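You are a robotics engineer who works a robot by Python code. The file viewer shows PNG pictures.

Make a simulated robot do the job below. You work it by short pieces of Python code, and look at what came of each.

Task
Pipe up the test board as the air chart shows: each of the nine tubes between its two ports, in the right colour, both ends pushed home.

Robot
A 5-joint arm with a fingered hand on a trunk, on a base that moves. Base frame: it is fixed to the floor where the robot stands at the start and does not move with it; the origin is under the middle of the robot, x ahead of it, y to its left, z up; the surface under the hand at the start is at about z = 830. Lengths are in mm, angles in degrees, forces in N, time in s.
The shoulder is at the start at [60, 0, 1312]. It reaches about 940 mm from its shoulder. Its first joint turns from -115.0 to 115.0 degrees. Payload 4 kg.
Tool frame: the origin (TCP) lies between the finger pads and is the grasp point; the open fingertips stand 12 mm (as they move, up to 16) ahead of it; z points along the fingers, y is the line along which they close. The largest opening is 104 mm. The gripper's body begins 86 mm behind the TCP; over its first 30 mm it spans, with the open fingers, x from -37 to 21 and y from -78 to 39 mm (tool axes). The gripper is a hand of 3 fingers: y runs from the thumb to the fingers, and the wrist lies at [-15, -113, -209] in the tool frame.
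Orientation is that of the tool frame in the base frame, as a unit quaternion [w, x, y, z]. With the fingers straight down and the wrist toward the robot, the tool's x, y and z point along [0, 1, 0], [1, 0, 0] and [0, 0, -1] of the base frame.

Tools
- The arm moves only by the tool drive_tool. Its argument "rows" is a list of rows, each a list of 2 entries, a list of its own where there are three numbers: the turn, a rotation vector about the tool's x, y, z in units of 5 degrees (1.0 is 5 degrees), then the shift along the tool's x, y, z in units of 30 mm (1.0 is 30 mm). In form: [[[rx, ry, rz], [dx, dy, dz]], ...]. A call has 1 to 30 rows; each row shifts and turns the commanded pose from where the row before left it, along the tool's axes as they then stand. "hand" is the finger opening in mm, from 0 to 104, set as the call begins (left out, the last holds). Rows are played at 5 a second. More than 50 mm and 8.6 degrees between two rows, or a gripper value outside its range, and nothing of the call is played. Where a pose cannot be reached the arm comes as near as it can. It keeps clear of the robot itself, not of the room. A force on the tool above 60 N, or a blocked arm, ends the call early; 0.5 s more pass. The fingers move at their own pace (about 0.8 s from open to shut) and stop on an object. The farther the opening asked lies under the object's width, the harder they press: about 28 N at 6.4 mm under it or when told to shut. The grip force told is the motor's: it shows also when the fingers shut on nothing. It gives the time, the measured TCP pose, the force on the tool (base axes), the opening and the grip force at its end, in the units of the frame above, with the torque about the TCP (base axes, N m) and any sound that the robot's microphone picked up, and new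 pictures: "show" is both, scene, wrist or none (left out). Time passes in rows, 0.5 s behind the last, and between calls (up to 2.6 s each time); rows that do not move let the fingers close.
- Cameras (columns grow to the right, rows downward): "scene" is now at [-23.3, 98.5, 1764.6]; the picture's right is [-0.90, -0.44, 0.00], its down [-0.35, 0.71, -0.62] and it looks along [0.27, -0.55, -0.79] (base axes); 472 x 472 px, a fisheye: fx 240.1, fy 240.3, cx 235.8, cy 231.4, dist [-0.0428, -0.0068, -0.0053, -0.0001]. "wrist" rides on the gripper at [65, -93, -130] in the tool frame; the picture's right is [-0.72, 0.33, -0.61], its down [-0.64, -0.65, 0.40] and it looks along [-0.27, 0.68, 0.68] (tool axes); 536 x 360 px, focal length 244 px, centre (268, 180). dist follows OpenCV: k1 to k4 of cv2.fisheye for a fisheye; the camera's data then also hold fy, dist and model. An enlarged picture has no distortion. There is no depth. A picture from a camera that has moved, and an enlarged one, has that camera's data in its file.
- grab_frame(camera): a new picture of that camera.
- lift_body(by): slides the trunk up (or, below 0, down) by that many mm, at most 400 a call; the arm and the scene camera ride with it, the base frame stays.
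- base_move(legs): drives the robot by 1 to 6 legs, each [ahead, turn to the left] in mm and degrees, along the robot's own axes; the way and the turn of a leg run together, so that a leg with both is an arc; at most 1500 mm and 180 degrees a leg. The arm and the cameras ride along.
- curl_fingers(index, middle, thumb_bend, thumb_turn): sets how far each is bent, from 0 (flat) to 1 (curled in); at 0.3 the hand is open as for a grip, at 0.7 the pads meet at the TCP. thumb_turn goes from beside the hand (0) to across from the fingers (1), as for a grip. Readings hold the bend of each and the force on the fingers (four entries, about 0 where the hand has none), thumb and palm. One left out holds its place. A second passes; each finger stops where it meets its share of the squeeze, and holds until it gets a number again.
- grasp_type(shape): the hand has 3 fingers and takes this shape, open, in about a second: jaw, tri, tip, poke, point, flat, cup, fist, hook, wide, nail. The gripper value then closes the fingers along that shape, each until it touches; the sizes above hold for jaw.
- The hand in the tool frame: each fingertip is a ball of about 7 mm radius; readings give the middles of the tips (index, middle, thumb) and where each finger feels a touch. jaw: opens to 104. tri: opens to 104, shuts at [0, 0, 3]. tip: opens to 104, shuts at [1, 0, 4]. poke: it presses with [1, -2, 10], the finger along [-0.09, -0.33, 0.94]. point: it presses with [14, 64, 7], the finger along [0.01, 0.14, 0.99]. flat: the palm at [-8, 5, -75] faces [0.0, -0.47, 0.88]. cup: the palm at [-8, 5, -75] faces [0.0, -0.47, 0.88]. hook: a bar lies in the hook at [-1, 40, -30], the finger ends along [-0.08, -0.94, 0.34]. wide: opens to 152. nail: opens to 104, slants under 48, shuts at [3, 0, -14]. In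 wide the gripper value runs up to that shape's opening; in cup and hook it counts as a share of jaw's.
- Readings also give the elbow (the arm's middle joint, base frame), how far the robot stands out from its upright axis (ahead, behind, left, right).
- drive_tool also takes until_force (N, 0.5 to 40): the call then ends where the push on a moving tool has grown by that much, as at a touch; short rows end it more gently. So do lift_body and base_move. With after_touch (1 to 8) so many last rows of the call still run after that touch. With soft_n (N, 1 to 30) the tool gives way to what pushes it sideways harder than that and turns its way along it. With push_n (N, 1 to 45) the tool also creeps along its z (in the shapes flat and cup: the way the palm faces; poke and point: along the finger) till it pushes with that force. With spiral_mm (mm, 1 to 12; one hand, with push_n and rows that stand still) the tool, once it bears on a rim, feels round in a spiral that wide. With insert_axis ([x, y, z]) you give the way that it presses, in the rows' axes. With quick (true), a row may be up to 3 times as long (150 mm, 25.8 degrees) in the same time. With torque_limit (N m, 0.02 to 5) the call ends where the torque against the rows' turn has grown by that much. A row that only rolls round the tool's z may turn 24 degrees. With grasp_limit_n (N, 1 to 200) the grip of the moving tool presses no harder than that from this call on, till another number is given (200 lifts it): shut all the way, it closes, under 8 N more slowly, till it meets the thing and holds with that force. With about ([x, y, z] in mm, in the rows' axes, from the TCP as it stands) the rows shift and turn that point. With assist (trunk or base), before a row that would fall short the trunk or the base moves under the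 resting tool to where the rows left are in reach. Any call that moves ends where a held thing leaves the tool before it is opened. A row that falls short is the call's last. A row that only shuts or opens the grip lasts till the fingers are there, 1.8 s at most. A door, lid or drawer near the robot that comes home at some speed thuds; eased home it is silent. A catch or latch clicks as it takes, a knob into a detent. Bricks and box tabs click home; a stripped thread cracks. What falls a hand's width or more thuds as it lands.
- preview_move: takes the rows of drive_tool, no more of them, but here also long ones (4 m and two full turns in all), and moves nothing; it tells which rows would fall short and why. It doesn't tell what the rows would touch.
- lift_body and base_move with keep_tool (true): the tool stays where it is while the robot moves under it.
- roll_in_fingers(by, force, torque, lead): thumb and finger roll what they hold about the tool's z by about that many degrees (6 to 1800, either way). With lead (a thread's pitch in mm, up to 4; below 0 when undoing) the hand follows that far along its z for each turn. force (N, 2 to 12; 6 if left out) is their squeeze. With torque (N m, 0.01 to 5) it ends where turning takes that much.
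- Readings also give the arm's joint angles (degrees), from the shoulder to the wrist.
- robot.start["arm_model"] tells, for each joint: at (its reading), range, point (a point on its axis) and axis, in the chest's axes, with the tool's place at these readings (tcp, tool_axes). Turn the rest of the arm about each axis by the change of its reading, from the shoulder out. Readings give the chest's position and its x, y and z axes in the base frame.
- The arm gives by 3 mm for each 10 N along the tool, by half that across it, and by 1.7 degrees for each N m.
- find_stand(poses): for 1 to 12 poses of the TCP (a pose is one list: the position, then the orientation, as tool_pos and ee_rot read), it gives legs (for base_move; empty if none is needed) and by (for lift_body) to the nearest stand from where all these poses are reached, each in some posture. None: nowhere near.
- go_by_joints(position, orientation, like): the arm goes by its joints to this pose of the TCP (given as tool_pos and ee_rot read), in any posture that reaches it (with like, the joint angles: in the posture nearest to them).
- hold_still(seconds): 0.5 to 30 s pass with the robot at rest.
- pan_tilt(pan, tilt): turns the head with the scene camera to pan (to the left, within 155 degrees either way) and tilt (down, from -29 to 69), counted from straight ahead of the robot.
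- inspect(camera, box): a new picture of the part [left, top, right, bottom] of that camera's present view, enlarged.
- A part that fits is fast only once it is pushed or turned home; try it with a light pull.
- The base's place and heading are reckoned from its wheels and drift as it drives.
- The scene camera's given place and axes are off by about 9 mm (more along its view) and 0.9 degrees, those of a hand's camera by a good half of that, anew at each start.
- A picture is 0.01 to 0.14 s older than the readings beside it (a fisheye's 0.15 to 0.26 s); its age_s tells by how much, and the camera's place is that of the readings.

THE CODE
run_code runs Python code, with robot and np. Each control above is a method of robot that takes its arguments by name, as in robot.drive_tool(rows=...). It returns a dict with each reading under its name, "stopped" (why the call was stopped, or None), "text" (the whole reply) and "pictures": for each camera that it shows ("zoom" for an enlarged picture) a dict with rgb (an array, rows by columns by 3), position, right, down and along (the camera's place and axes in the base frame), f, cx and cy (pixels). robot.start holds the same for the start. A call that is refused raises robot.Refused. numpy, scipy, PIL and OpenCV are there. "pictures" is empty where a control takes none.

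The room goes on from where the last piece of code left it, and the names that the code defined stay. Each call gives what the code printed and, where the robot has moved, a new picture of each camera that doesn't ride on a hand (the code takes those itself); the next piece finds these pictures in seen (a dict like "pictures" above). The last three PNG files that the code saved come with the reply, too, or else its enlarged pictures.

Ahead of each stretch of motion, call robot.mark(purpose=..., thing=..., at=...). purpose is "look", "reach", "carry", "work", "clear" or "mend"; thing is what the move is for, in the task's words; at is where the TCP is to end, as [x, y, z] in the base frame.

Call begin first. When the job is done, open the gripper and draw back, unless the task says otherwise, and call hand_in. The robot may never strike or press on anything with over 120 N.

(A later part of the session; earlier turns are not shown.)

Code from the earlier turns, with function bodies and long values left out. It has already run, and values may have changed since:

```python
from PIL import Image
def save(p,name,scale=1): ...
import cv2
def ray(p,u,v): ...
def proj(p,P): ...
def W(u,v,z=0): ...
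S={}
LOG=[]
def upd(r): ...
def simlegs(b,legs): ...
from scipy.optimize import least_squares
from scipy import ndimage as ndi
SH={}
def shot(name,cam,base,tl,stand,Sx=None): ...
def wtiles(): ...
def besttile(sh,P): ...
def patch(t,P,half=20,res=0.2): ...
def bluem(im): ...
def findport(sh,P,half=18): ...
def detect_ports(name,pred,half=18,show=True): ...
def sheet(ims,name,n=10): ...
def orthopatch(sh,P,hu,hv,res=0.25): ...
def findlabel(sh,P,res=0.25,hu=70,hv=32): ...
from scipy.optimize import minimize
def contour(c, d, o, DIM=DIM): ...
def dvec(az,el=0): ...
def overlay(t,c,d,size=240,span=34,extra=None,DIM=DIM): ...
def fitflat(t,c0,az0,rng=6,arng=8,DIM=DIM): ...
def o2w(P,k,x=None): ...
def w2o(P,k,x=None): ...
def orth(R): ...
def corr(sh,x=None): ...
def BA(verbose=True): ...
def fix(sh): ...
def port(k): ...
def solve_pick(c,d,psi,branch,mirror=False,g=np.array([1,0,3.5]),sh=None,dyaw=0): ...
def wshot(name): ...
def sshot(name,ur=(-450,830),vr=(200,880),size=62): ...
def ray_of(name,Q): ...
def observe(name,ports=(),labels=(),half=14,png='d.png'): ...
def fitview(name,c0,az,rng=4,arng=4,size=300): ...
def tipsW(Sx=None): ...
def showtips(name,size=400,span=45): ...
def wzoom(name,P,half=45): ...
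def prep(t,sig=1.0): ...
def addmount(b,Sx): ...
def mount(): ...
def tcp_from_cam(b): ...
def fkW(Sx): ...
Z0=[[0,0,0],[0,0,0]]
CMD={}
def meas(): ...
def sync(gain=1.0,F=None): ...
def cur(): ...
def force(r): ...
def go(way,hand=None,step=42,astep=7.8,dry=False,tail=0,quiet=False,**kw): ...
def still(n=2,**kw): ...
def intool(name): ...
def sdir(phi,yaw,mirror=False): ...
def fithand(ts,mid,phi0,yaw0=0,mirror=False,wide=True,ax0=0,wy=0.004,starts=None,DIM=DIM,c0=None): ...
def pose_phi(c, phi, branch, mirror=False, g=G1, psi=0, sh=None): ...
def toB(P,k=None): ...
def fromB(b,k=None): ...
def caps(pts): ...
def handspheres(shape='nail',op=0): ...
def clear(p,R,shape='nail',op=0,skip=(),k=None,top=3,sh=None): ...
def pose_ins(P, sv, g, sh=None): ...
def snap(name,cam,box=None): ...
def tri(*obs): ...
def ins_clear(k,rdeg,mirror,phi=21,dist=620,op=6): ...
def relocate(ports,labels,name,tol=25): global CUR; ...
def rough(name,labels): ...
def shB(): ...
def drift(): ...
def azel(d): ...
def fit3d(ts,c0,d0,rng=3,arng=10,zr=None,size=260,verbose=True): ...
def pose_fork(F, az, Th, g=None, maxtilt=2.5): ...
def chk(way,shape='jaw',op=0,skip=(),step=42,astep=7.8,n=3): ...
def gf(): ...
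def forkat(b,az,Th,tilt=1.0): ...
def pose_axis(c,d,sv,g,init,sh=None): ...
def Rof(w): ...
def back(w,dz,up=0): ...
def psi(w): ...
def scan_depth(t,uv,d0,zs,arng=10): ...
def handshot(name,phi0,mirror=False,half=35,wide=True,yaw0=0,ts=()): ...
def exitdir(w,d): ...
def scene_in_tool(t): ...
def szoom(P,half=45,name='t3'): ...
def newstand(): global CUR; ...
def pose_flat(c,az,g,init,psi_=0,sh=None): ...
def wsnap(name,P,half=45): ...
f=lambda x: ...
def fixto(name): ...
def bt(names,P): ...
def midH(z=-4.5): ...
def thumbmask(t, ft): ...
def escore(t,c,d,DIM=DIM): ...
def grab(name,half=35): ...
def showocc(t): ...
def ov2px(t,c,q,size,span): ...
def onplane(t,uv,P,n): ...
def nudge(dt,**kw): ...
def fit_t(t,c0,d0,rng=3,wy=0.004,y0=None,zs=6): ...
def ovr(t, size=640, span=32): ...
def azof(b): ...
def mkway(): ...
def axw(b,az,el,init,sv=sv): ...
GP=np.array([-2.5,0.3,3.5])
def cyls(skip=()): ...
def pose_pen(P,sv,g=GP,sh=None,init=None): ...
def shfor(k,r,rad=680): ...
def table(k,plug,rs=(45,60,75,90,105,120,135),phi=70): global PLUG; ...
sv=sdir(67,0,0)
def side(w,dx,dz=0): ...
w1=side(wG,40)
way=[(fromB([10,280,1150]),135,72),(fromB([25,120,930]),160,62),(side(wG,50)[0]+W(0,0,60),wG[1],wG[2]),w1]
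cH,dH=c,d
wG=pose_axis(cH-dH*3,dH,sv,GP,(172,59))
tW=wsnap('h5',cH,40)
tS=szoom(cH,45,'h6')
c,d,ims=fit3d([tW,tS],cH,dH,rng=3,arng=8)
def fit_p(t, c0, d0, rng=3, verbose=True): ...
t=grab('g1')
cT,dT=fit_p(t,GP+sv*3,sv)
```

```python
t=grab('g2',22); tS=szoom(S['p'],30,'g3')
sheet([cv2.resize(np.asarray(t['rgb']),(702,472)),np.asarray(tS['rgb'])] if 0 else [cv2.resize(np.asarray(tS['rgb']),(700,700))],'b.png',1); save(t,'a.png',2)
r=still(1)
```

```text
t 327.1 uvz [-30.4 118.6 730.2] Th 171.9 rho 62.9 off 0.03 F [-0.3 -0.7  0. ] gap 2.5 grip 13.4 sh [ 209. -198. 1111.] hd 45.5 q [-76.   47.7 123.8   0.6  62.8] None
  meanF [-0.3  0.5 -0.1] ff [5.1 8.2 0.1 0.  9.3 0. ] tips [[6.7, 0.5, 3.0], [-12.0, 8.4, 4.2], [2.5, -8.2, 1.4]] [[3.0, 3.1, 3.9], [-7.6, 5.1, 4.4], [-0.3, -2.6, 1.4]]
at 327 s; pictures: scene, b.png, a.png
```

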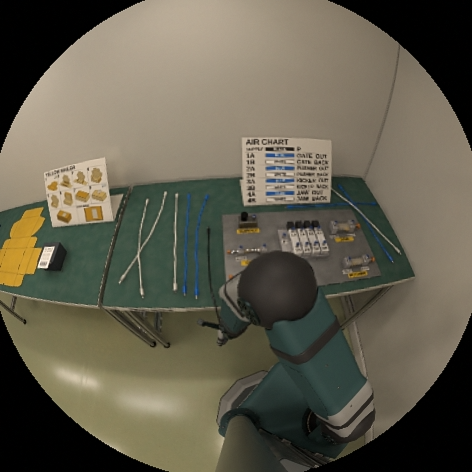

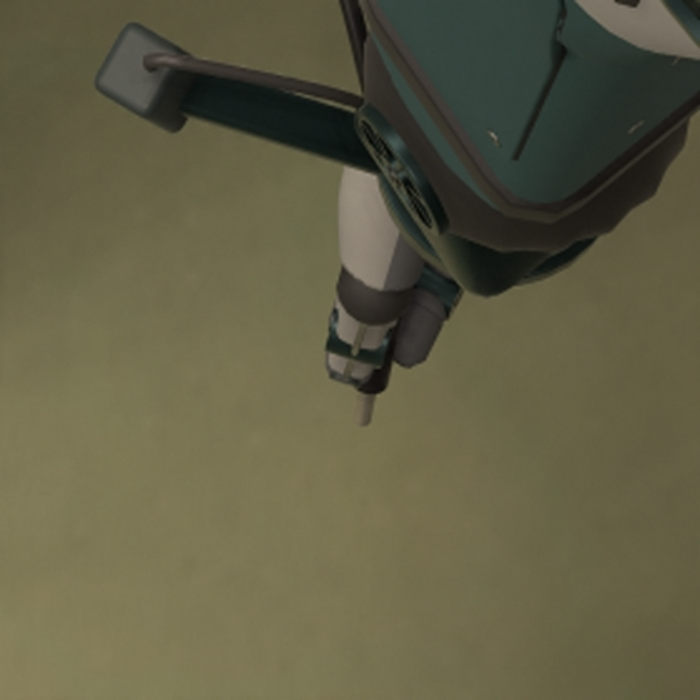

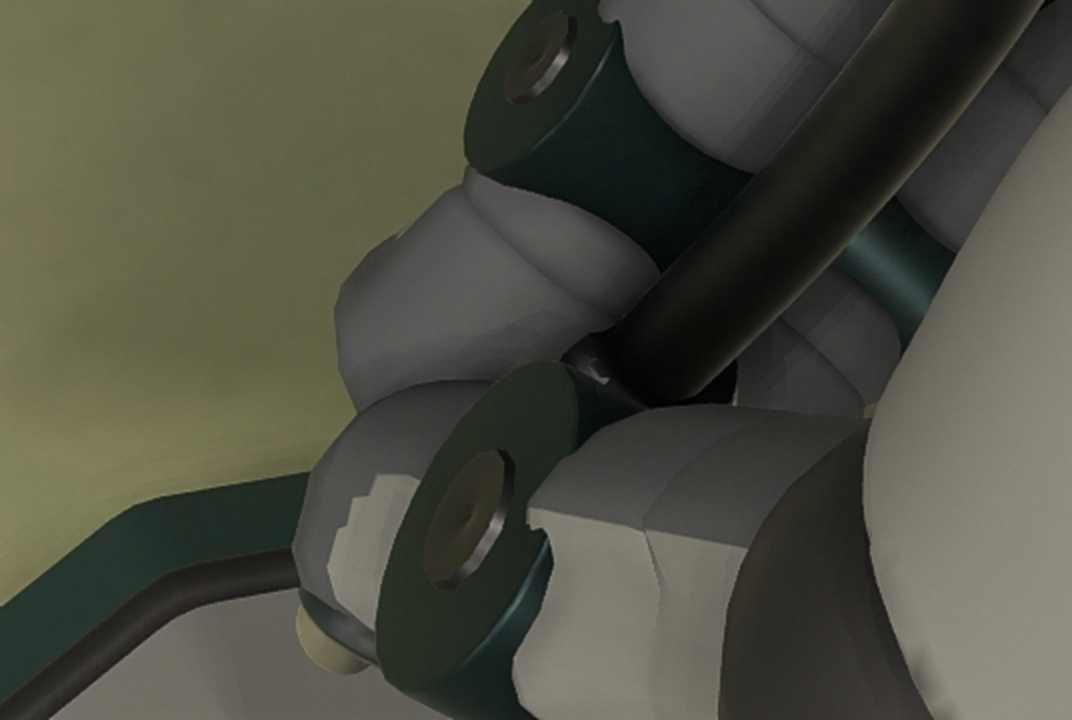

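```python
tW=fix(SH['g2'])['tiles'][-1]; k=472/700
P,e=tri((tW,(338/2,632/2)),(tS,(365*k,422*k))); R,p=S['R'],S['p']; print('tip in tool',(R.T@(P-p)).round(1),e)
# rear end of sleeve: on the wrist ray, 38.7 from the tip
d=ray(tW,655/2,372/2); s_=np.linspace(120,190,701); Q=tW['position']+s_[:,None]*d; D=np.linalg.norm(Q-P,axis=1); i=np.argmin(np.abs(D-38.7)); Rr=Q[i]
dd=(P-Rr)/np.linalg.norm(P-Rr); print('rear',(R.T@(Rr-p)).round(1),'d',(R.T@dd).round(2),'centre',(R.T@(P-dd*26-p)).round(1))
sheet([overlay(tW,P-dd*26,dd,400,50),overlay(tS,P-dd*26,dd,400,50)],'a.png',2)
```

```text
tip in tool [-8.8 -1.8 32.2] [1.2, 1.2]
rear [-1.7  0.6 -5.8] d [-0.18 -0.06  0.98] centre [-4.  -0.2  6.7]
at 327 s; pictures: a.png
```

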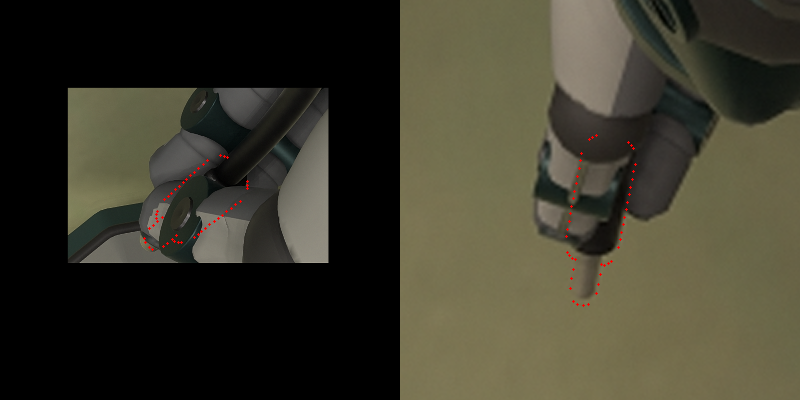

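```python
seen_=set()
for L in LOG:
    ft=L['fingertips']; key=tuple(np.round(L['bend'],2))
    if ft[1,2]>-5 and key not in seen_:
        seen_.add(key); print(L['clock'],L['bend'].tolist(),ft.tolist(),L['finger forces'][[0,1,4]].tolist())
print(r['text'][:1500])
```

```text
0.0 [0.3, 0.3, 0.3, 0.97] [[5.5, 57.6, 2.7], [-10.9, 58.9, 4.1], [0.3, -58.7, 1.6]] [0.1, 0.0, 0.1]
2.7 [0.55, 0.55, 0.54, 1.0] [[6.3, 26.4, 4.0], [-11.0, 27.2, 2.9], [0.5, -27.7, 2.6]] [0.1, 0.0, 0.0]
78.5 [0.33, 0.37, 0.34, 0.97] [[4.2, 53.1, 4.3], [-11.2, 49.7, 4.4], [0.8, -56.8, 1.8]] [0.0, 0.1, 0.0]
81.5 [0.3, 0.3, 0.33, 0.97] [[6.0, 58.9, 2.6], [-10.5, 59.8, 4.2], [-0.9, -59.1, 2.5]] [0.1, 0.1, 0.0]
86.5 [0.32, 0.3, 0.33, 0.97] [[5.9, 58.0, 2.9], [-10.5, 59.8, 4.2], [-0.9, -59.1, 2.5]] [0.0, 0.0, 0.0]
90.9 [0.31, 0.3, 0.3, 0.97] [[6.4, 57.0, 3.9], [-10.5, 59.8, 4.2], [-0.9, -59.1, 2.5]] [0.1, 0.1, 0.1]
95.0 [0.55, 0.55, 0.55, 1.0] [[5.8, 27.1, 4.0], [-11.2, 26.7, 4.3], [0.9, -26.7, 3.1]] [0.0, 0.0, 0.0]
96.4 [0.61, 0.61, 0.62, 1.0] [[6.1, 19.0, 3.9], [-11.2, 18.8, 4.1], [0.4, -19.0, 3.2]] [0.0, 0.1, 0.1]
98.5 [0.67, 0.68, 0.68, 1.0] [[5.3, 10.3, 3.7], [-10.3, 10.9, 3.3], [0.4, -9.0, 1.9]] [17.4, 8.7, 26.0]
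103.3 [0.68, 0.68, 0.68, 1.0] [[7.0, 9.4, 3.6], [-10.0, 10.1, 2.4], [-0.7, -9.3, 2.1]] [18.3, 7.7, 24.6]
107.6 [0.68, 0.71, 0.68, 1.0] [[7.0, 9.4, 3.6], [-10.2, 7.3, 1.8], [1.0, -8.6, 1.9]] [22.7, 5.7, 24.9]
110.9 [0.71, 0.71, 0.7, 1.0] [[4.8, 3.9, 4.7], [-11.2, 1.1, 4.3], [-2.3, 0.3, 0.9]] [0.0, 0.0, 0.1]
193.4 [0.3, 0.35, 0.33, 0.97] [[5.0, 57.6, 2.7], [-10.9, 52.5, 5.0], [0.5, -57.2, 2.6]] [0.0, 0.0, 0.1]
197.4 [0.57, 0.57, 0.56, 1.0] [[5.7, 23.9, 3.9], [-10.2, 24.1, 4.3], [0.0, -23.9, 3.5]] [0.0, 0.0, 0.0]
198.7 [0.61, 0.6, 0.59, 1.0] [[6.3, 20.8, 4.0], [-10.2, 19.5, 4.8], [0.6, -20.6, 3.4]] [0.0, 0.0, 0.0]
200.5 [0.71, 0.72, 0.71, 1.0] [[6.1, 2.5, 3.9], [-11.3, 1.2, 3.0], [-0.3, -7.8, 2.6]] [2.4, 0.0, 0.0]
208.1 [0.61, 0.61, 0.6, 1.0] [[6.2, 18.3, 4.0], [-11.6, 19.4, 4.0], [-0.3, -19.4, 3.1]] [0.0, 0.0, 0.0]
214.1 [0.65, 0.65, 0.65, 1.0] [[6.3, 14.6, 4.2], [-10.3, 13.6, 4.4], [-0.2, -15.2, 2.7]] [0.0, 0.0, 0.1]
217.0 [0.65, 0.64, 0.65, 1.0] [[6.3, 14.6, 4.2], [-10.3, 13.6, 4.4], [-0.2, -15.2, 2.7]] [0.1, 0.1, 0.0]
222.7 [0.67, 0.67, 0.67, 1.0] [[6.7, 12.5, 2.8], [-11.1, 10.5, 3.9], [0.2, -10.1, 3.2]] [4.8, 2.8, 7.7]
231.9 [0.68, 0.67, 0.67, 1.0] [[5.8, 9.6, 4.5], [-11.1, 10.5, 3.9], [0.6, -11.0, 2.2]] [3.8, 2.7, 6.4]
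235.0 [0.7, 0.71, 0.7, 1.0] [[5.5, 6.5, 3.9], [-11.5, 3.3, 4.7], [-0.1, -6.9, 2.6]] [0.1, 0.0, 0.1]
319.0 [0.31, 0.35, 0.33, 0.96] [[6.2, 57.7, 3.1], [-11.7, 52.9, 3.2], [1.7, -58.9, 2.8]] [0.1, 0.0, 0.0]
323.6 [0.53, 0.53, 0.53, 1.0] [[6.3, 29.5, 3.1], [-11.1, 28.9, 4.0], [0.0, -29.8, 3.0]] [0.1, 0.1, 0.0]
324.5 [0.61, 0.61, 0.59, 1.0] [[4.2, 19.7, 4.3], [-10.9, 18.5, 4.6], [0.0, -20.6, 3.2]] [0.0, 0.0, 0.1]
326.4 [0.72, 0.69, 0.67, 1.0] [[6.2, 1.1, 2.0], [-12.0, 8.4, 4.2], [2.5, -8.2, 1.4]] [2.3, 6.2, 7.7]
327.1 [0.72, 0.69, 0.68, 1.0] [[6.7, 0.5, 3.0], [-12.0, 8.4, 4.2], [2.5, -8.2, 1.4]] [5.1, 8.2, 9.3]
clock: 327.1
tool_pos: [120.6, -21.1, 730.2]
ee_rot: [-0.291, 0.907, 0.302, -0.028]
wrist_force: [-0.3, -0.7, 0.0]
mean force: [0.55, 0.12, -0.09]
ft_torque: [-0.01, 0.0, 0.0]
finger_gap: 2.5
grip_force: 13.4
shape: jaw
bend: [0.72, 0.69, 0.68, 1.0]
finger forces: [5.1, 8.2, 0.1, 0.0, 9.3, 0.0]
fingertips: [[6.7, 0.5, 3.0], [-12.0, 8.4, 4.2], [2.5, -8.2, 1.4]]
touch: [[3.0, 3.1, 3.9], [-7.6, 5.1, 4.4], [-0.3, -2.6, 1.4]]
joint angles: [-76.0, 47.7, 0.0, 123.8, 0.0, 0.6, 62.8]
elbow: [7.6, -74.4, 1310.3]
joints allow a turn about the tool's z of: [0.0, 0.0]
trunk travel left (down, up): [-623.0, 367.0]
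robot x, y, heading: [-287.1, -53.5, -68.8]
stands out: [286.0, 286.0, 449.0, 326.0]
chest position: [-288.1, -53.7, 1111.3]
chest axes: [[0.3634, -0.9316, 0.0], [0.9316, 0.3634, -0.0003], [0.0003, 0.0001, 1.0]]
head pan, tilt: [37.9, 50.0]
at 327 s; pictures: none, as the robot has not moved
```

```python
def fst(r=None): print('t',S['clock'],'bend',S['bend'].tolist(),'tips',S['fingertips'].tolist(),'ff',S['finger forces'][[0,1,4,5]].tolist(),'gap',S['finger_gap'],'grip',S['grip_force'],'' if r is None else (r.get('touch',''),r['stopped']))
robot.mark(purpose='mend',thing='black tube',at=[float(x) for x in S['p']])
r=upd(robot.curl_fingers(index=0.675,thumb_bend=0.60)); fst(r)
r=upd(robot.curl_fingers(middle=0.72)); fst(r)
t=grab('g4',30); save(t,'a.png',1.5)
```

```text
t 328.5 bend [0.68, 0.69, 0.61, 1.0] tips [[6.1, 10.2, 4.3], [-11.6, 8.4, 5.2], [0.1, -20.0, 3.2]] ff [0.0, 0.0, 0.0, 0.1] gap 16.9 grip 0.2 ('', None)
t 329.6 bend [0.67, 0.72, 0.62, 1.0] tips [[5.4, 10.6, 3.9], [-11.2, 3.6, -0.4], [0.1, -20.0, 3.2]] ff [0.1, 0.1, 0.0, 0.0] gap 17.2 grip 0.0 ('', None)
at 330 s; pictures: scene, a.png
```

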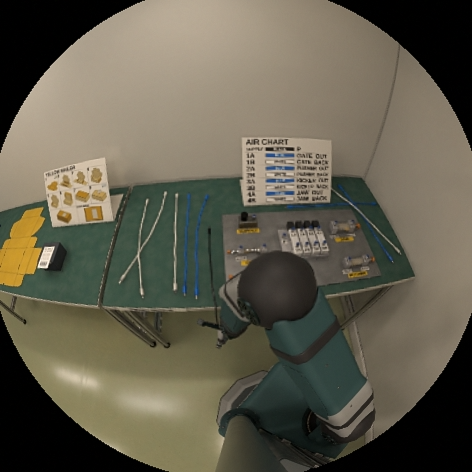

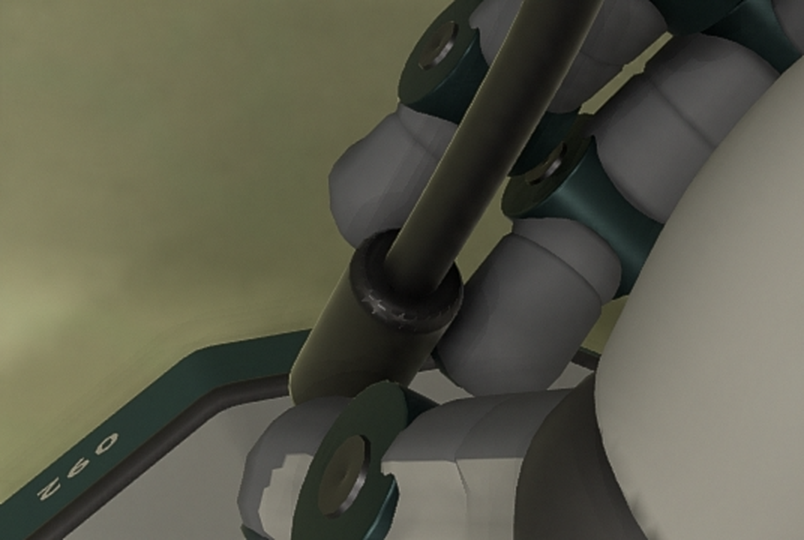

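```python
r=upd(robot.curl_fingers(thumb_bend=0.75)); fst(r)
def look(name,half=26):
    t=grab(name+'w',half); tS=scene_in_tool(szoom(S['p'],30,name+'s')); return t,tS
t,tS=look('g5')
r=upd(robot.hold_still(seconds=2)); fst(r)
t2,tS2=look('g6')
sheet([overlay(x,GP,None,400,60) for x in (t,tS,t2,tS2)],'a.png',2)
```

```text
t 331.0 bend [0.61, 0.72, 0.73, 1.0] tips [[6.3, 17.2, 5.2], [-10.9, 3.2, 1.4], [1.0, -0.8, 1.3]] ff [7.9, 0.0, 9.6, 0.0] gap 3.4 grip 9.1 ([[4.1, 14.4, 4.7], None, [0.1, 4.4, 1.8]], None)
t 333.2 bend [0.62, 0.72, 0.72, 1.0] tips [[6.2, 16.2, 4.8], [-10.8, 2.9, 1.3], [0.5, -1.0, -0.1]] ff [7.9, 0.0, 9.4, 0.0] gap 3.3 grip 8.7 ([[3.1, 14.9, 4.5], None, [0.7, 3.3, 0.6]], None)
at 333 s; pictures: scene, a.png
```

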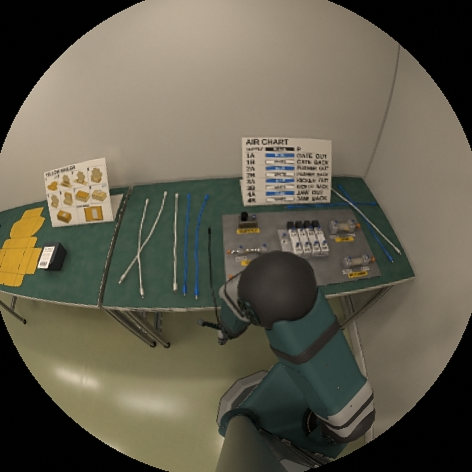

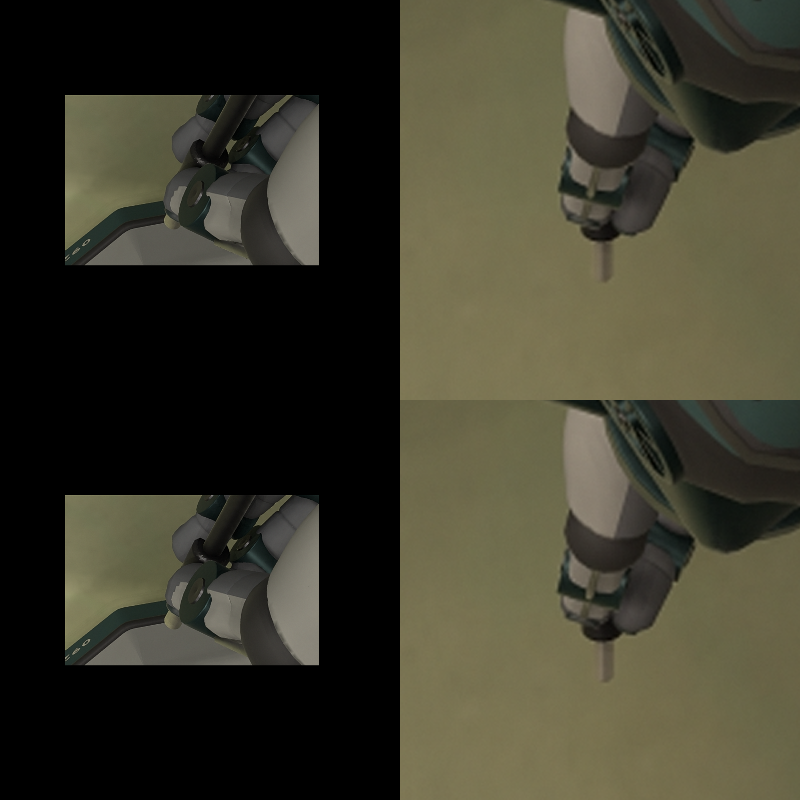

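```python
r=upd(robot.drive_tool(rows=[Z0],hand=20,grasp_limit_n=200)); fst(r)
r=upd(robot.drive_tool(rows=[Z0],hand=1)); fst(r)
t,tS=look('g5')
r=upd(robot.hold_still(seconds=3)); fst(r)
t2,tS2=look('g6')
sheet([overlay(x,GP+[0,0,8],None,450,sp) for x,sp in ((t,30),(tS,35),(t2,30),(tS2,35))],'a.png',2)
```

```text
t 334.3 bend [0.62, 0.62, 0.62, 1.0] tips [[6.0, 17.2, 4.7], [-10.9, 16.9, 3.8], [0.6, -18.4, 3.6]] ff [0.0, 0.0, 0.1, 0.0] gap 19.3 grip 0.0 ('', None)
t 335.4 bend [0.72, 0.67, 0.69, 1.0] tips [[4.5, -0.5, 2.0], [-11.9, 10.6, 4.5], [0.9, -6.9, 2.1]] ff [0.1, 12.1, 18.1, 0.1] gap 0.8 grip 19.7 ([None, [-9.0, 7.3, 4.8], [0.8, -3.3, 2.2]], None)
t 338.8 bend [0.72, 0.65, 0.7, 1.0] tips [[6.9, -2.0, 2.5], [-11.8, 11.3, 6.0], [1.6, -6.3, 3.5]] ff [0.1, 9.1, 15.3, 0.0] gap 0.0 grip 12.8 ([None, [-9.1, 7.9, 5.9], [0.8, -2.3, 3.0]], None)
at 340 s; pictures: scene, a.png
```

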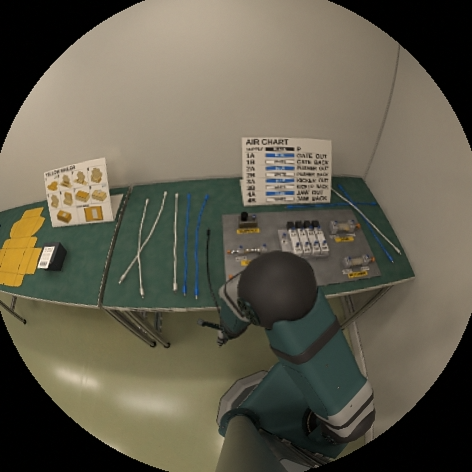

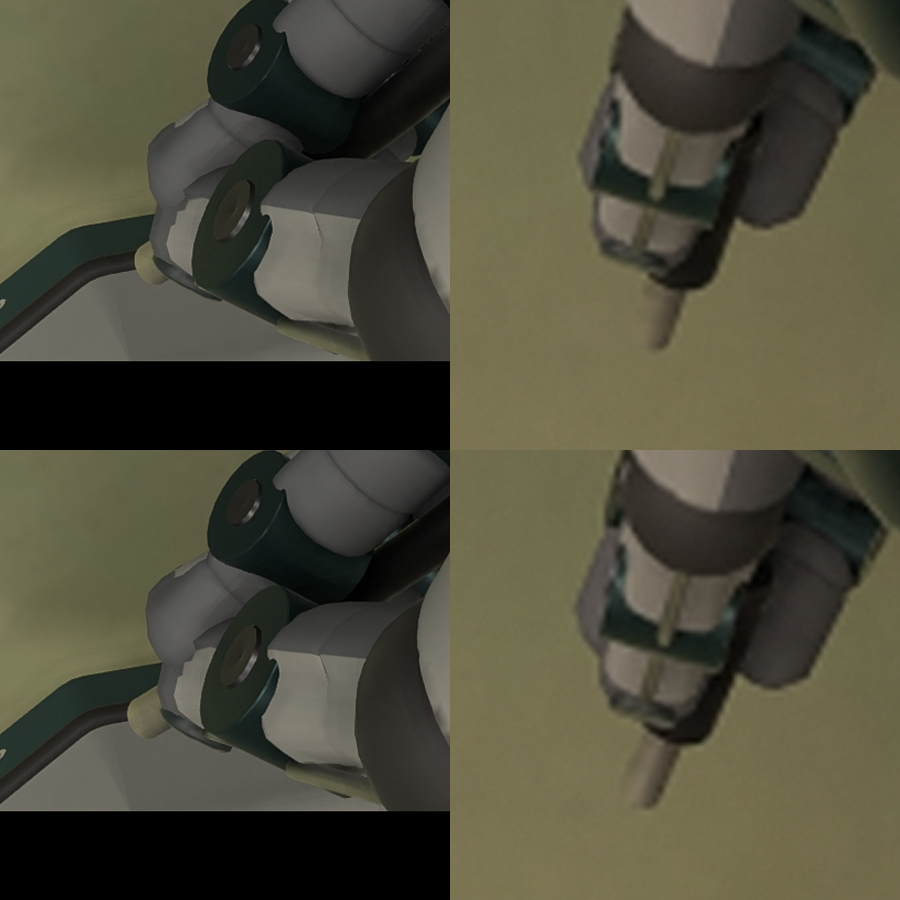

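```python
r=nudge([-1.5,0,0],hand=20,quiet=True); fst(r)
r=upd(robot.curl_fingers(index=0.695,middle=0.695,thumb_bend=0.695)); fst(r)
t,tS=look('g5')
r=upd(robot.hold_still(seconds=3)); fst(r)
t2,tS2=look('g6')
sheet([overlay(x,GP+[0,0,8],None,450,sp) for x,sp in ((t,30),(tS,35),(t2,30),(tS2,35))],'a.png',2)
```

```text
t 343.3 bend [0.69, 0.59, 0.66, 1.0] tips [[6.3, 9.5, 4.3], [-11.4, 19.4, 6.1], [-0.6, -11.9, 1.6]] ff [3.5, 3.6, 0.0, 0.1] gap 10.0 grip 0.0 ([[2.9, 11.3, 1.9], [-8.3, 15.5, 6.4], None], None)
t 344.4 bend [0.68, 0.69, 0.69, 1.0] tips [[6.3, 9.5, 4.3], [-11.1, 9.6, 3.8], [1.3, -10.5, 3.8]] ff [0.1, 0.1, 0.0, 0.0] gap 4.0 grip 0.0 ('', None)
t 347.4 bend [0.68, 0.69, 0.69, 1.0] tips [[6.3, 8.3, 4.5], [-11.1, 9.6, 3.8], [1.3, -10.5, 3.8]] ff [0.0, 0.0, 0.0, 0.0] gap 4.0 grip 0.0 ('', None)
at 347 s; pictures: scene, a.png
```

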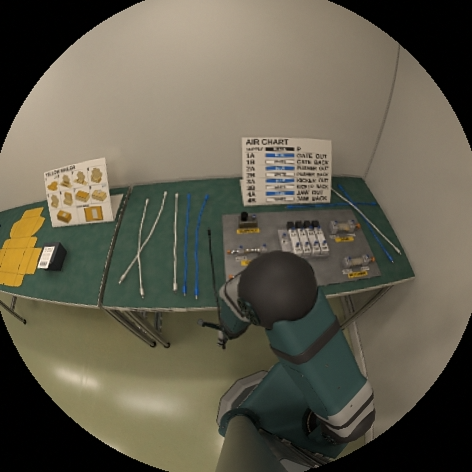

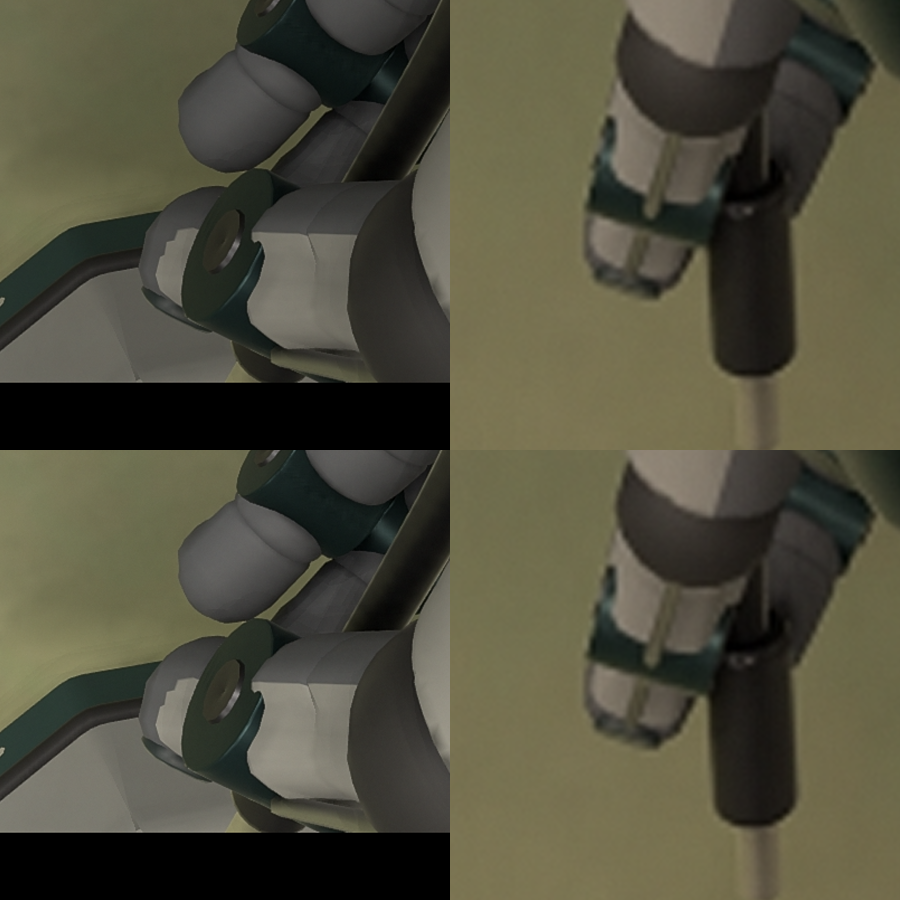

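```python
r=upd(robot.drive_tool(rows=[Z0],hand=44)); fst(r)
c0=S['p']+S['R']@np.array([-15,-5,18.])
tW=wsnap('h7',c0,40); tS=szoom(c0,45,'h8')
c,d,ims=fit3d([tW,tS],c0,dH,rng=8,arng=12); sheet(ims,'a.png',2); save(fix(SH['h7'])['base'],'b.png',1.5)
print('in tool',(S['R'].T@(c-S['p'])).round(1),(S['R'].T@d).round(2))
```

```text
t 348.4 bend [0.53, 0.53, 0.53, 1.0] tips [[6.2, 29.4, 3.7], [-11.1, 28.9, 4.3], [-1.1, -29.8, 2.5]] ff [0.0, 0.0, 0.0, 0.1] gap 41.9 grip 0.0 ('', None)
B [-31.7  94.5 710.9] az,el [-110.3  -37.7] scores [np.float64(0.57), np.float64(0.31)]
in tool [-16.    5.3  18.4] [-0.22 -0.33  0.92]
at 348 s; pictures: scene, a.png, b.png
```

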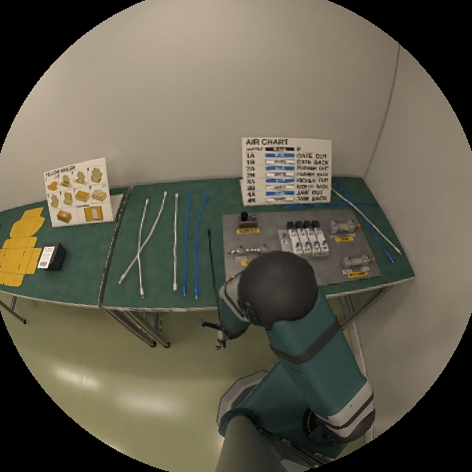

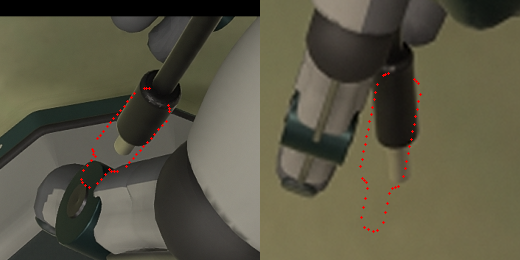

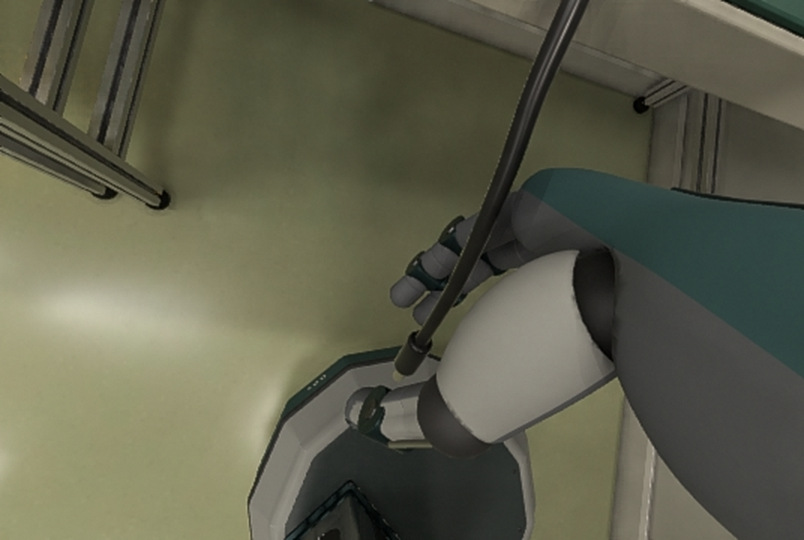

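```python
def unov(t,c,xy,size=260,span=40):
    uv=proj(t,c); k=t['f']/np.linalg.norm(c-t['position']); sc=size/(2*span*k); return tuple(uv+(np.array(xy,float)-size/2)/sc)
c1,e1=tri((tW,unov(tW,c,(148,113))),(tS,unov(tS,c,(137,105)))); c2,e2=tri((tW,unov(tW,c,(122,147))),(tS,unov(tS,c,(140,182)))); print(e1,e2,np.linalg.norm(c2-c1))
c,d,ims=fit3d([tW,tS],c1,c2-c1,rng=2,arng=8); sheet(ims,'a.png',2)
print('in tool',(S['R'].T@(c-S['p'])).round(1),(S['R'].T@d).round(2))
```

```text
[0.8, 0.8] [0.8, 0.8] 25.575974399622382
B [-30.  102.  718.2] az,el [-91.  -53.7] scores [np.float64(0.71), np.float64(0.55)]
in tool [-13.    7.6   8.4] [-0.39 -0.01  0.92]
at 348 s; pictures: a.png
```

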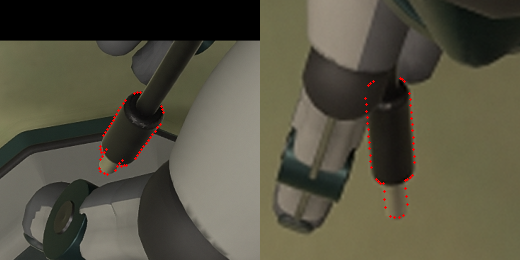

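```python
cH,dH=c,d
wG=pose_axis(cH-dH*2,dH,sdir(68,0,0),np.array([-2.3,2.5,3.8]),(172,59))
r=go([wG],step=25,hand=24)
r=upd(robot.curl_fingers(index=0.705,middle=0.705,thumb_bend=0.64)); fst(r)
t,tS=look('g5')
sheet([overlay(x,GP+[0,0,8],None,450,sp) for x,sp in ((t,30),(tS,35))],'a.png',2)
```

```text
t 349.1 uvz [-19.4 114.2 724.2] Th 173.1 rho 61.4 off -0.02 F [-0.4  0.5 -0.2] gap 27.5 grip 10.2 sh [ 210. -198. 1112.] hd 45.5 q [-75.   48.7 124.    0.5  61.3] None
  err [0.7 0.2 0.6] 0.07 deg ff [0.  0.1 0.1 0.  0.1 0. ] 
t 350.0 bend [0.7, 0.7, 0.64, 1.0] tips [[6.2, 7.3, 4.0], [-11.6, 7.6, 3.9], [-0.4, -15.9, 2.1]] ff [0.0, 0.0, 0.1, 0.1] gap 8.7 grip 0.0 ('', None)
at 350 s; pictures: scene, a.png
```

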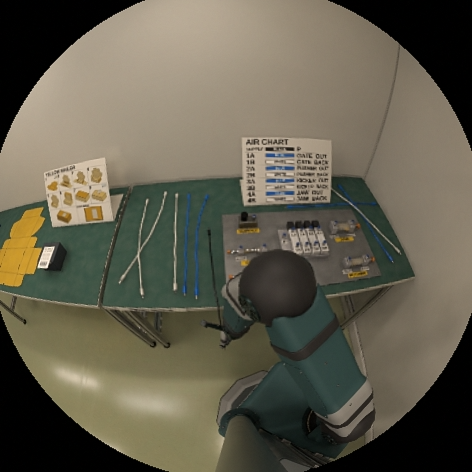

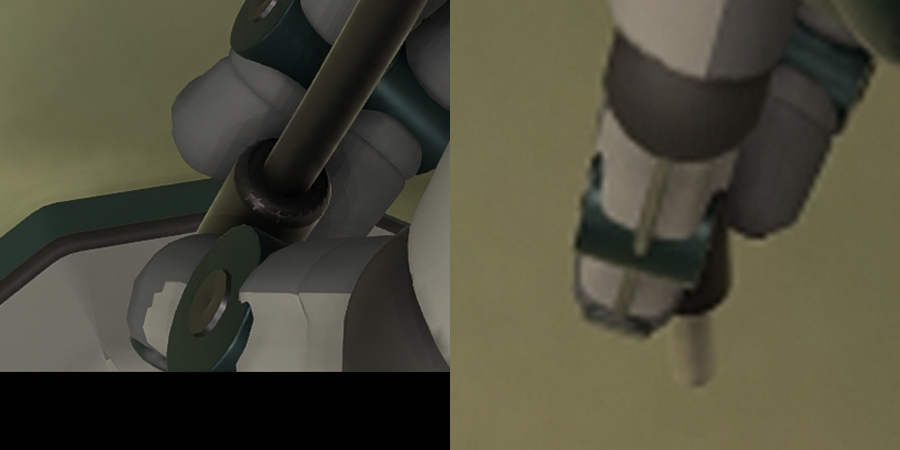

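```python
r=upd(robot.curl_fingers(thumb_bend=0.70)); fst(r)
t,tS=look('g5')
r=upd(robot.hold_still(seconds=2)); fst(r)
t2,tS2=look('g6')
sheet([overlay(x,GP+[0,0,8],None,450,sp) for x,sp in ((t,30),(tS,35),(t2,30),(tS2,35))],'a.png',2)
```

```text
t 351.3 bend [0.7, 0.7, 0.69, 1.0] tips [[4.3, 6.0, 2.4], [-11.9, 6.9, 4.5], [0.4, -11.2, 4.5]] ff [3.6, 6.6, 9.0, 0.0] gap 3.5 grip 9.7 ([[1.9, 2.2, 2.7], [-7.8, 3.5, 6.1], [-1.3, -6.0, 2.9]], None)
t 353.6 bend [0.71, 0.7, 0.69, 1.0] tips [[4.3, 6.0, 2.4], [-12.5, 5.3, 3.6], [0.1, -11.9, 4.4]] ff [3.6, 6.4, 9.0, 0.0] gap 3.5 grip 9.7 ([[1.9, 2.1, 1.9], [-8.9, 2.8, 5.4], [-1.7, -6.7, 2.6]], None)
at 354 s; pictures: scene, a.png
```

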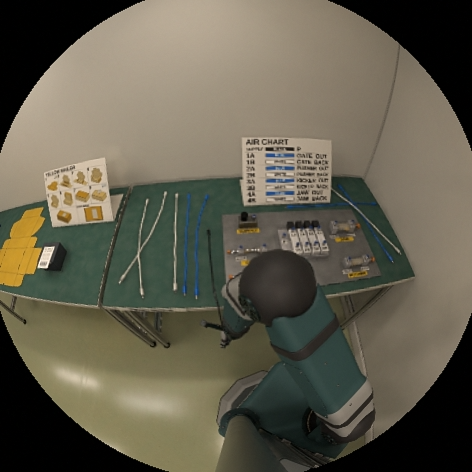

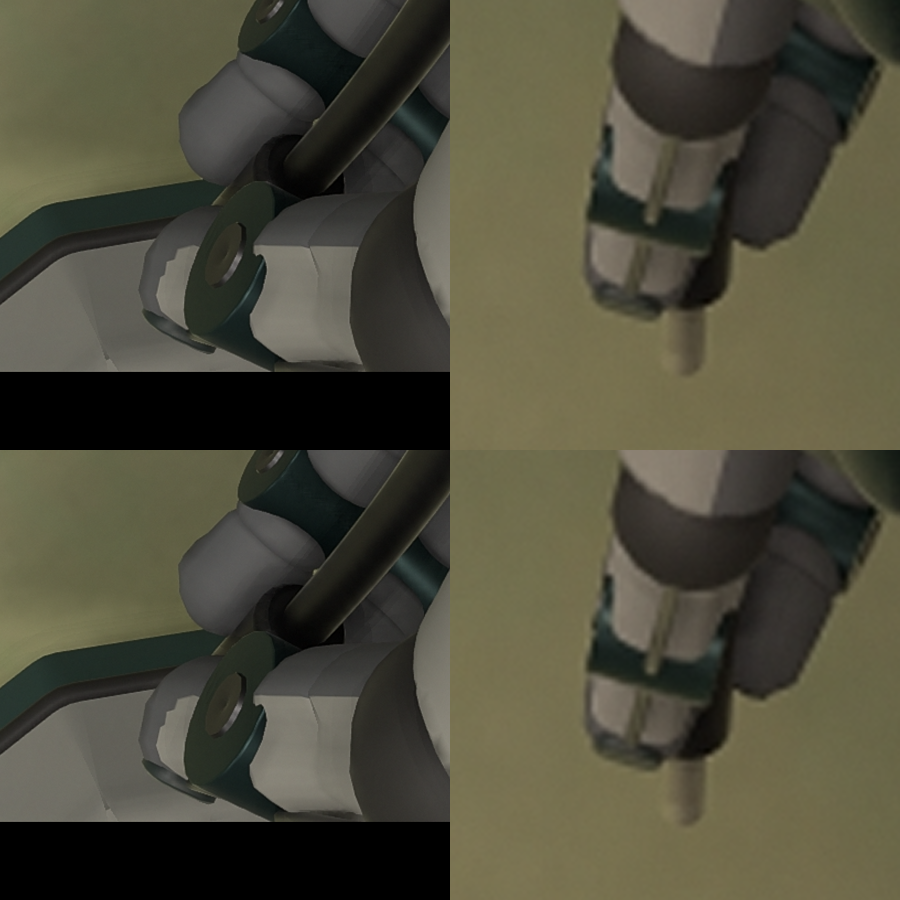

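```python
def occ_s(t,ft):
    m=np.zeros(t['rgb'].shape[:2],'uint8'); o=t['position']; e=-ft[2,1]-9
    sp=caps([((ft[2,0],ft[2,1]-1.0,ft[2,2]),8.2),((0.5,-21-e*.95,-21),10.5),((0,-30-e*.6,-50),12),((0,-27-e*.3,-62),18),((0,-22,-85),22)])
    for i in (0,1):
        if (ft[i]-GP)@(o-GP)/np.linalg.norm(o-GP)>1: sp+=caps([(tuple(ft[i]),7.2),((ft[i,0],ft[i,1]+10,-18),8.5)])
    for s_ in sp:
        uv=proj(t,s_[:3]); cv2.circle(m,(int(uv[0]),int(uv[1])),int(s_[3]*t['f']/((s_[:3]-o)@t['along'])),1,-1)
    return ndi.gaussian_filter(m.astype('float32'),2)
TC=np.array([-3.0,-1.0,3.5])
def fit_pen(t,tS,d0,ax0=2,wide=True,off=None,verbose=True):
    # sleeve in the tool frame; its axis passes near the tripod's middle. The scene tile may be shifted a little (hand pose noise)
    if 'occ' not in tS: tS['occ']=occ_s(tS,S['fingertips'])
    e1=np.cross(d0,[0,1,0]); e1/=np.linalg.norm(e1); e2=np.cross(d0,e1)
    def cd(x): d=d0+np.radians(x[3])*e1+np.radians(x[4])*e2; d/=np.linalg.norm(d); return TC+d*x[0]+e1*x[1]+e2*x[2],d
    def f(x):
        c,d=cd(x); sft=tS['right']*x[5]+tS['down']*x[6]
        return -escore(t,c,d)-escore(tS,c+sft,d)+0.002*(x[1]**2+x[2]**2)+0.002*(x[5]**2+x[6]**2)
    for q in (t,tS): prep(q,round(0.7*q['f']/np.linalg.norm(TC-q['position']),1))
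    A=np.arange(-20,20.1,4) if wide else np.arange(-6,6.1,3)
    G=[(ax0+a,0,0,p_,y_,0,0) for a in (np.arange(-4.5,4.6,1.5) if wide else (-1,0,1)) for p_ in A for y_ in A]
    G=sorted(G,key=f)[:6]; simp=lambda x,k=1:np.array(x)+np.r_[np.zeros((1,7)),np.diag([1,.7,.7,3,3,.7,.7])*k]
    G=[minimize(f,x,method='Nelder-Mead',options=dict(initial_simplex=simp(x),maxfev=200)) for x in G]; G=sorted(G,key=lambda r:r.fun)[:3]
    for q in (t,tS): prep(q,round(0.35*q['f']/np.linalg.norm(TC-q['position']),1))
    r=min([minimize(f,g.x,method='Nelder-Mead',options=dict(initial_simplex=simp(g.x,.5),xatol=.03,fatol=1e-4,maxfev=700)) for g in G],key=lambda r:r.fun)
    c,d=cd(r.x); sft=tS['right']*r.x[5]+tS['down']*r.x[6]
    if verbose: print('c',c.round(1),'d',d.round(2),'phi %.1f yaw %.1f'%(np.degrees(np.arctan2(d[2],-d[0])),np.degrees(np.arcsin(d[1]))),'tip',(c+d*26).round(1),'x',r.x.round(1),'sc %.2f'%-r.fun)
    return c,d,[overlay(t,c,d,400,30),overlay(tS,c+sft,d,400,30)]
cT,dT,ims=fit_pen(t,tS,sdir(75,0)); cT,dT,ims2=fit_pen(t2,tS2,sdir(75,0)); sheet(ims+ims2,'a.png',2)
```

```text
c [-5.2 -0.1 13.5] d [-0.18  0.26  0.95] phi 79.5 yaw 15.1 tip [-9.7  6.7 38.1] x [ 10.6   0.3   1.8  -4.5 -15.5   0.   -1.6] sc 1.06
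c [-5.3  0.2 14.5] d [-0.19  0.23  0.95] phi 78.5 yaw 13.4 tip [-10.4   6.2  39.3] x [ 11.6   0.1   1.4  -3.5 -13.6  -0.1  -0.9] sc 1.06
at 354 s; pictures: a.png
```

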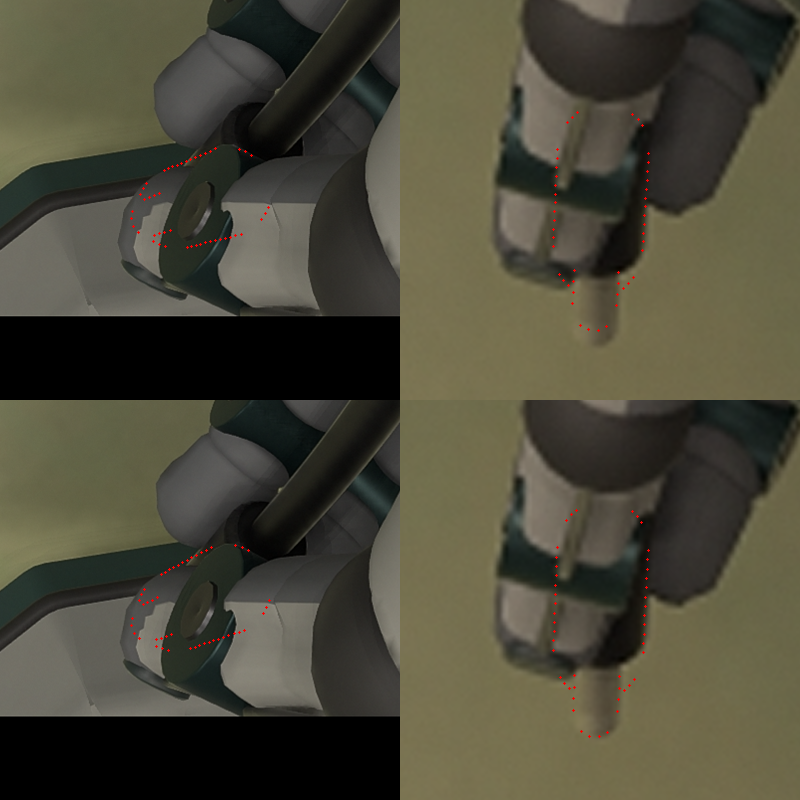

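```python
def solve_pen(t,rear_uv,tS,tip_uv,tipw_uv=None,verbose=True,wt=1.0):
    def off(tt,uv,P): d=ray(tt,*uv); v=P-tt['position']; return v-d*(v@d)
    def f(x):
        d=np.r_[x[3:5],1]; d/=np.linalg.norm(d); c=x[:3]; v=TC-c
        r=[(v-d*(v@d))*wt]
        if rear_uv is not None: r.append(off(t,rear_uv,c-12.7*d)/0.5)
        if tip_uv is not None: r.append(off(tS,tip_uv,c+26*d)/0.7)
        if tipw_uv is not None: r.append(off(t,tipw_uv,c+26*d)/0.4)
        return np.concatenate(r)
    r=least_squares(f,np.r_[TC+[0,0,2],-0.2,0]); c=r.x[:3]; d=np.r_[r.x[3:5],1]; d/=np.linalg.norm(d)
    if verbose: print('c',c.round(1),'phi %.1f yaw %.1f'%(np.degrees(np.arctan2(d[2],-d[0])),np.degrees(np.arcsin(d[1]))),'tip',(c+d*26).round(1),'cost %.1f'%r.cost)
    return c,d
cq=cT.copy()
cT,dT=solve_pen(t2,unov(t2,cq,(266,132),400,30),tS2,unov(tS2,cq+tS2['right']*-0.1+tS2['down']*-0.9,(198,328),400,30))
sheet([overlay(t2,cT,dT,450,30),overlay(tS2,cT,dT,450,30)],'a.png',2)
wI=pose_pen(port('SUPPLY')+[0,0,14],dT,cT+26*dT); print(wI[1:],toB(wI[0]))
way=[(CMD['p']+W(0,-5,70),165,52),(fromB([-15,150,900]),150,35),(fromB([30,320,960]),143,25),(fromB([95,490,960]),wI[1],wI[2]),wI]
chk(way,'jaw',-6)
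```

```text
c [-3.1 -1.1  4.2] phi 71.7 yaw -6.6 tip [-11.2  -4.1  28.7] cost 0.0
(np.float64(133.1836016808989), np.float64(25.281130977148933)) [118.23417261 551.63026606 937.45302207]
17 rows; least [(26.5, 'thumb-knob', 16), (29.6, 'palm-table', 0), (34.3, 'index-knob', 15)] IK bad [] q end [-47.  52.  73.   8.  25.]
at 354 s; pictures: a.png
```

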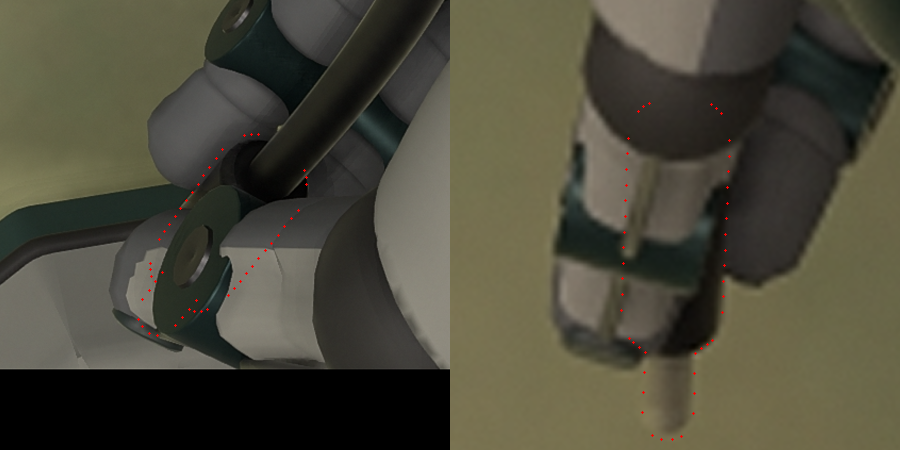

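```python
robot.mark(purpose='carry',thing='black tube',at=[float(x) for x in wI[0]-[0,0,27]])
r=go(way,step=40); fst(r)
t,tS=look('g7'); b=fix(SH['g7s'])['base']
sheet([overlay(t,GP+[0,0,8],None,500,30),overlay(tS,GP+[0,0,22],None,500,40)],'a.png',2); save(fix(SH['g7w'])['base'],'b.png',1.5)
```

```text
t 357.9 uvz [141.1 556.3 934.9] Th 133.2 rho 25.3 off 0.01 F [ 0.5  0.6 -0.4] gap 3.2 grip 10.1 sh [ 210. -198. 1111.] hd 45.5 q [-47.4  52.5  72.3   8.5  25.3] None
  err [-0.6 -0.5 -1.7] 0.08 deg ff [4.  7.2 0.  0.  8.8 0. ] [[1.3, 1.8, 2.9], [-8.3, 3.4, 5.4], [-2.2, -6.6, 2.9]]
t 357.9 bend [0.71, 0.7, 0.69, 1.0] tips [[4.9, 5.0, 2.7], [-12.5, 5.3, 3.6], [-0.8, -12.4, 4.5]] ff [4.0, 7.2, 8.8, 0.0] gap 3.2 grip 10.1 ([[1.3, 1.8, 2.9], [-8.3, 3.4, 5.4], [-2.2, -6.6, 2.9]], None)
at 360 s; pictures: scene, a.png, b.png
```

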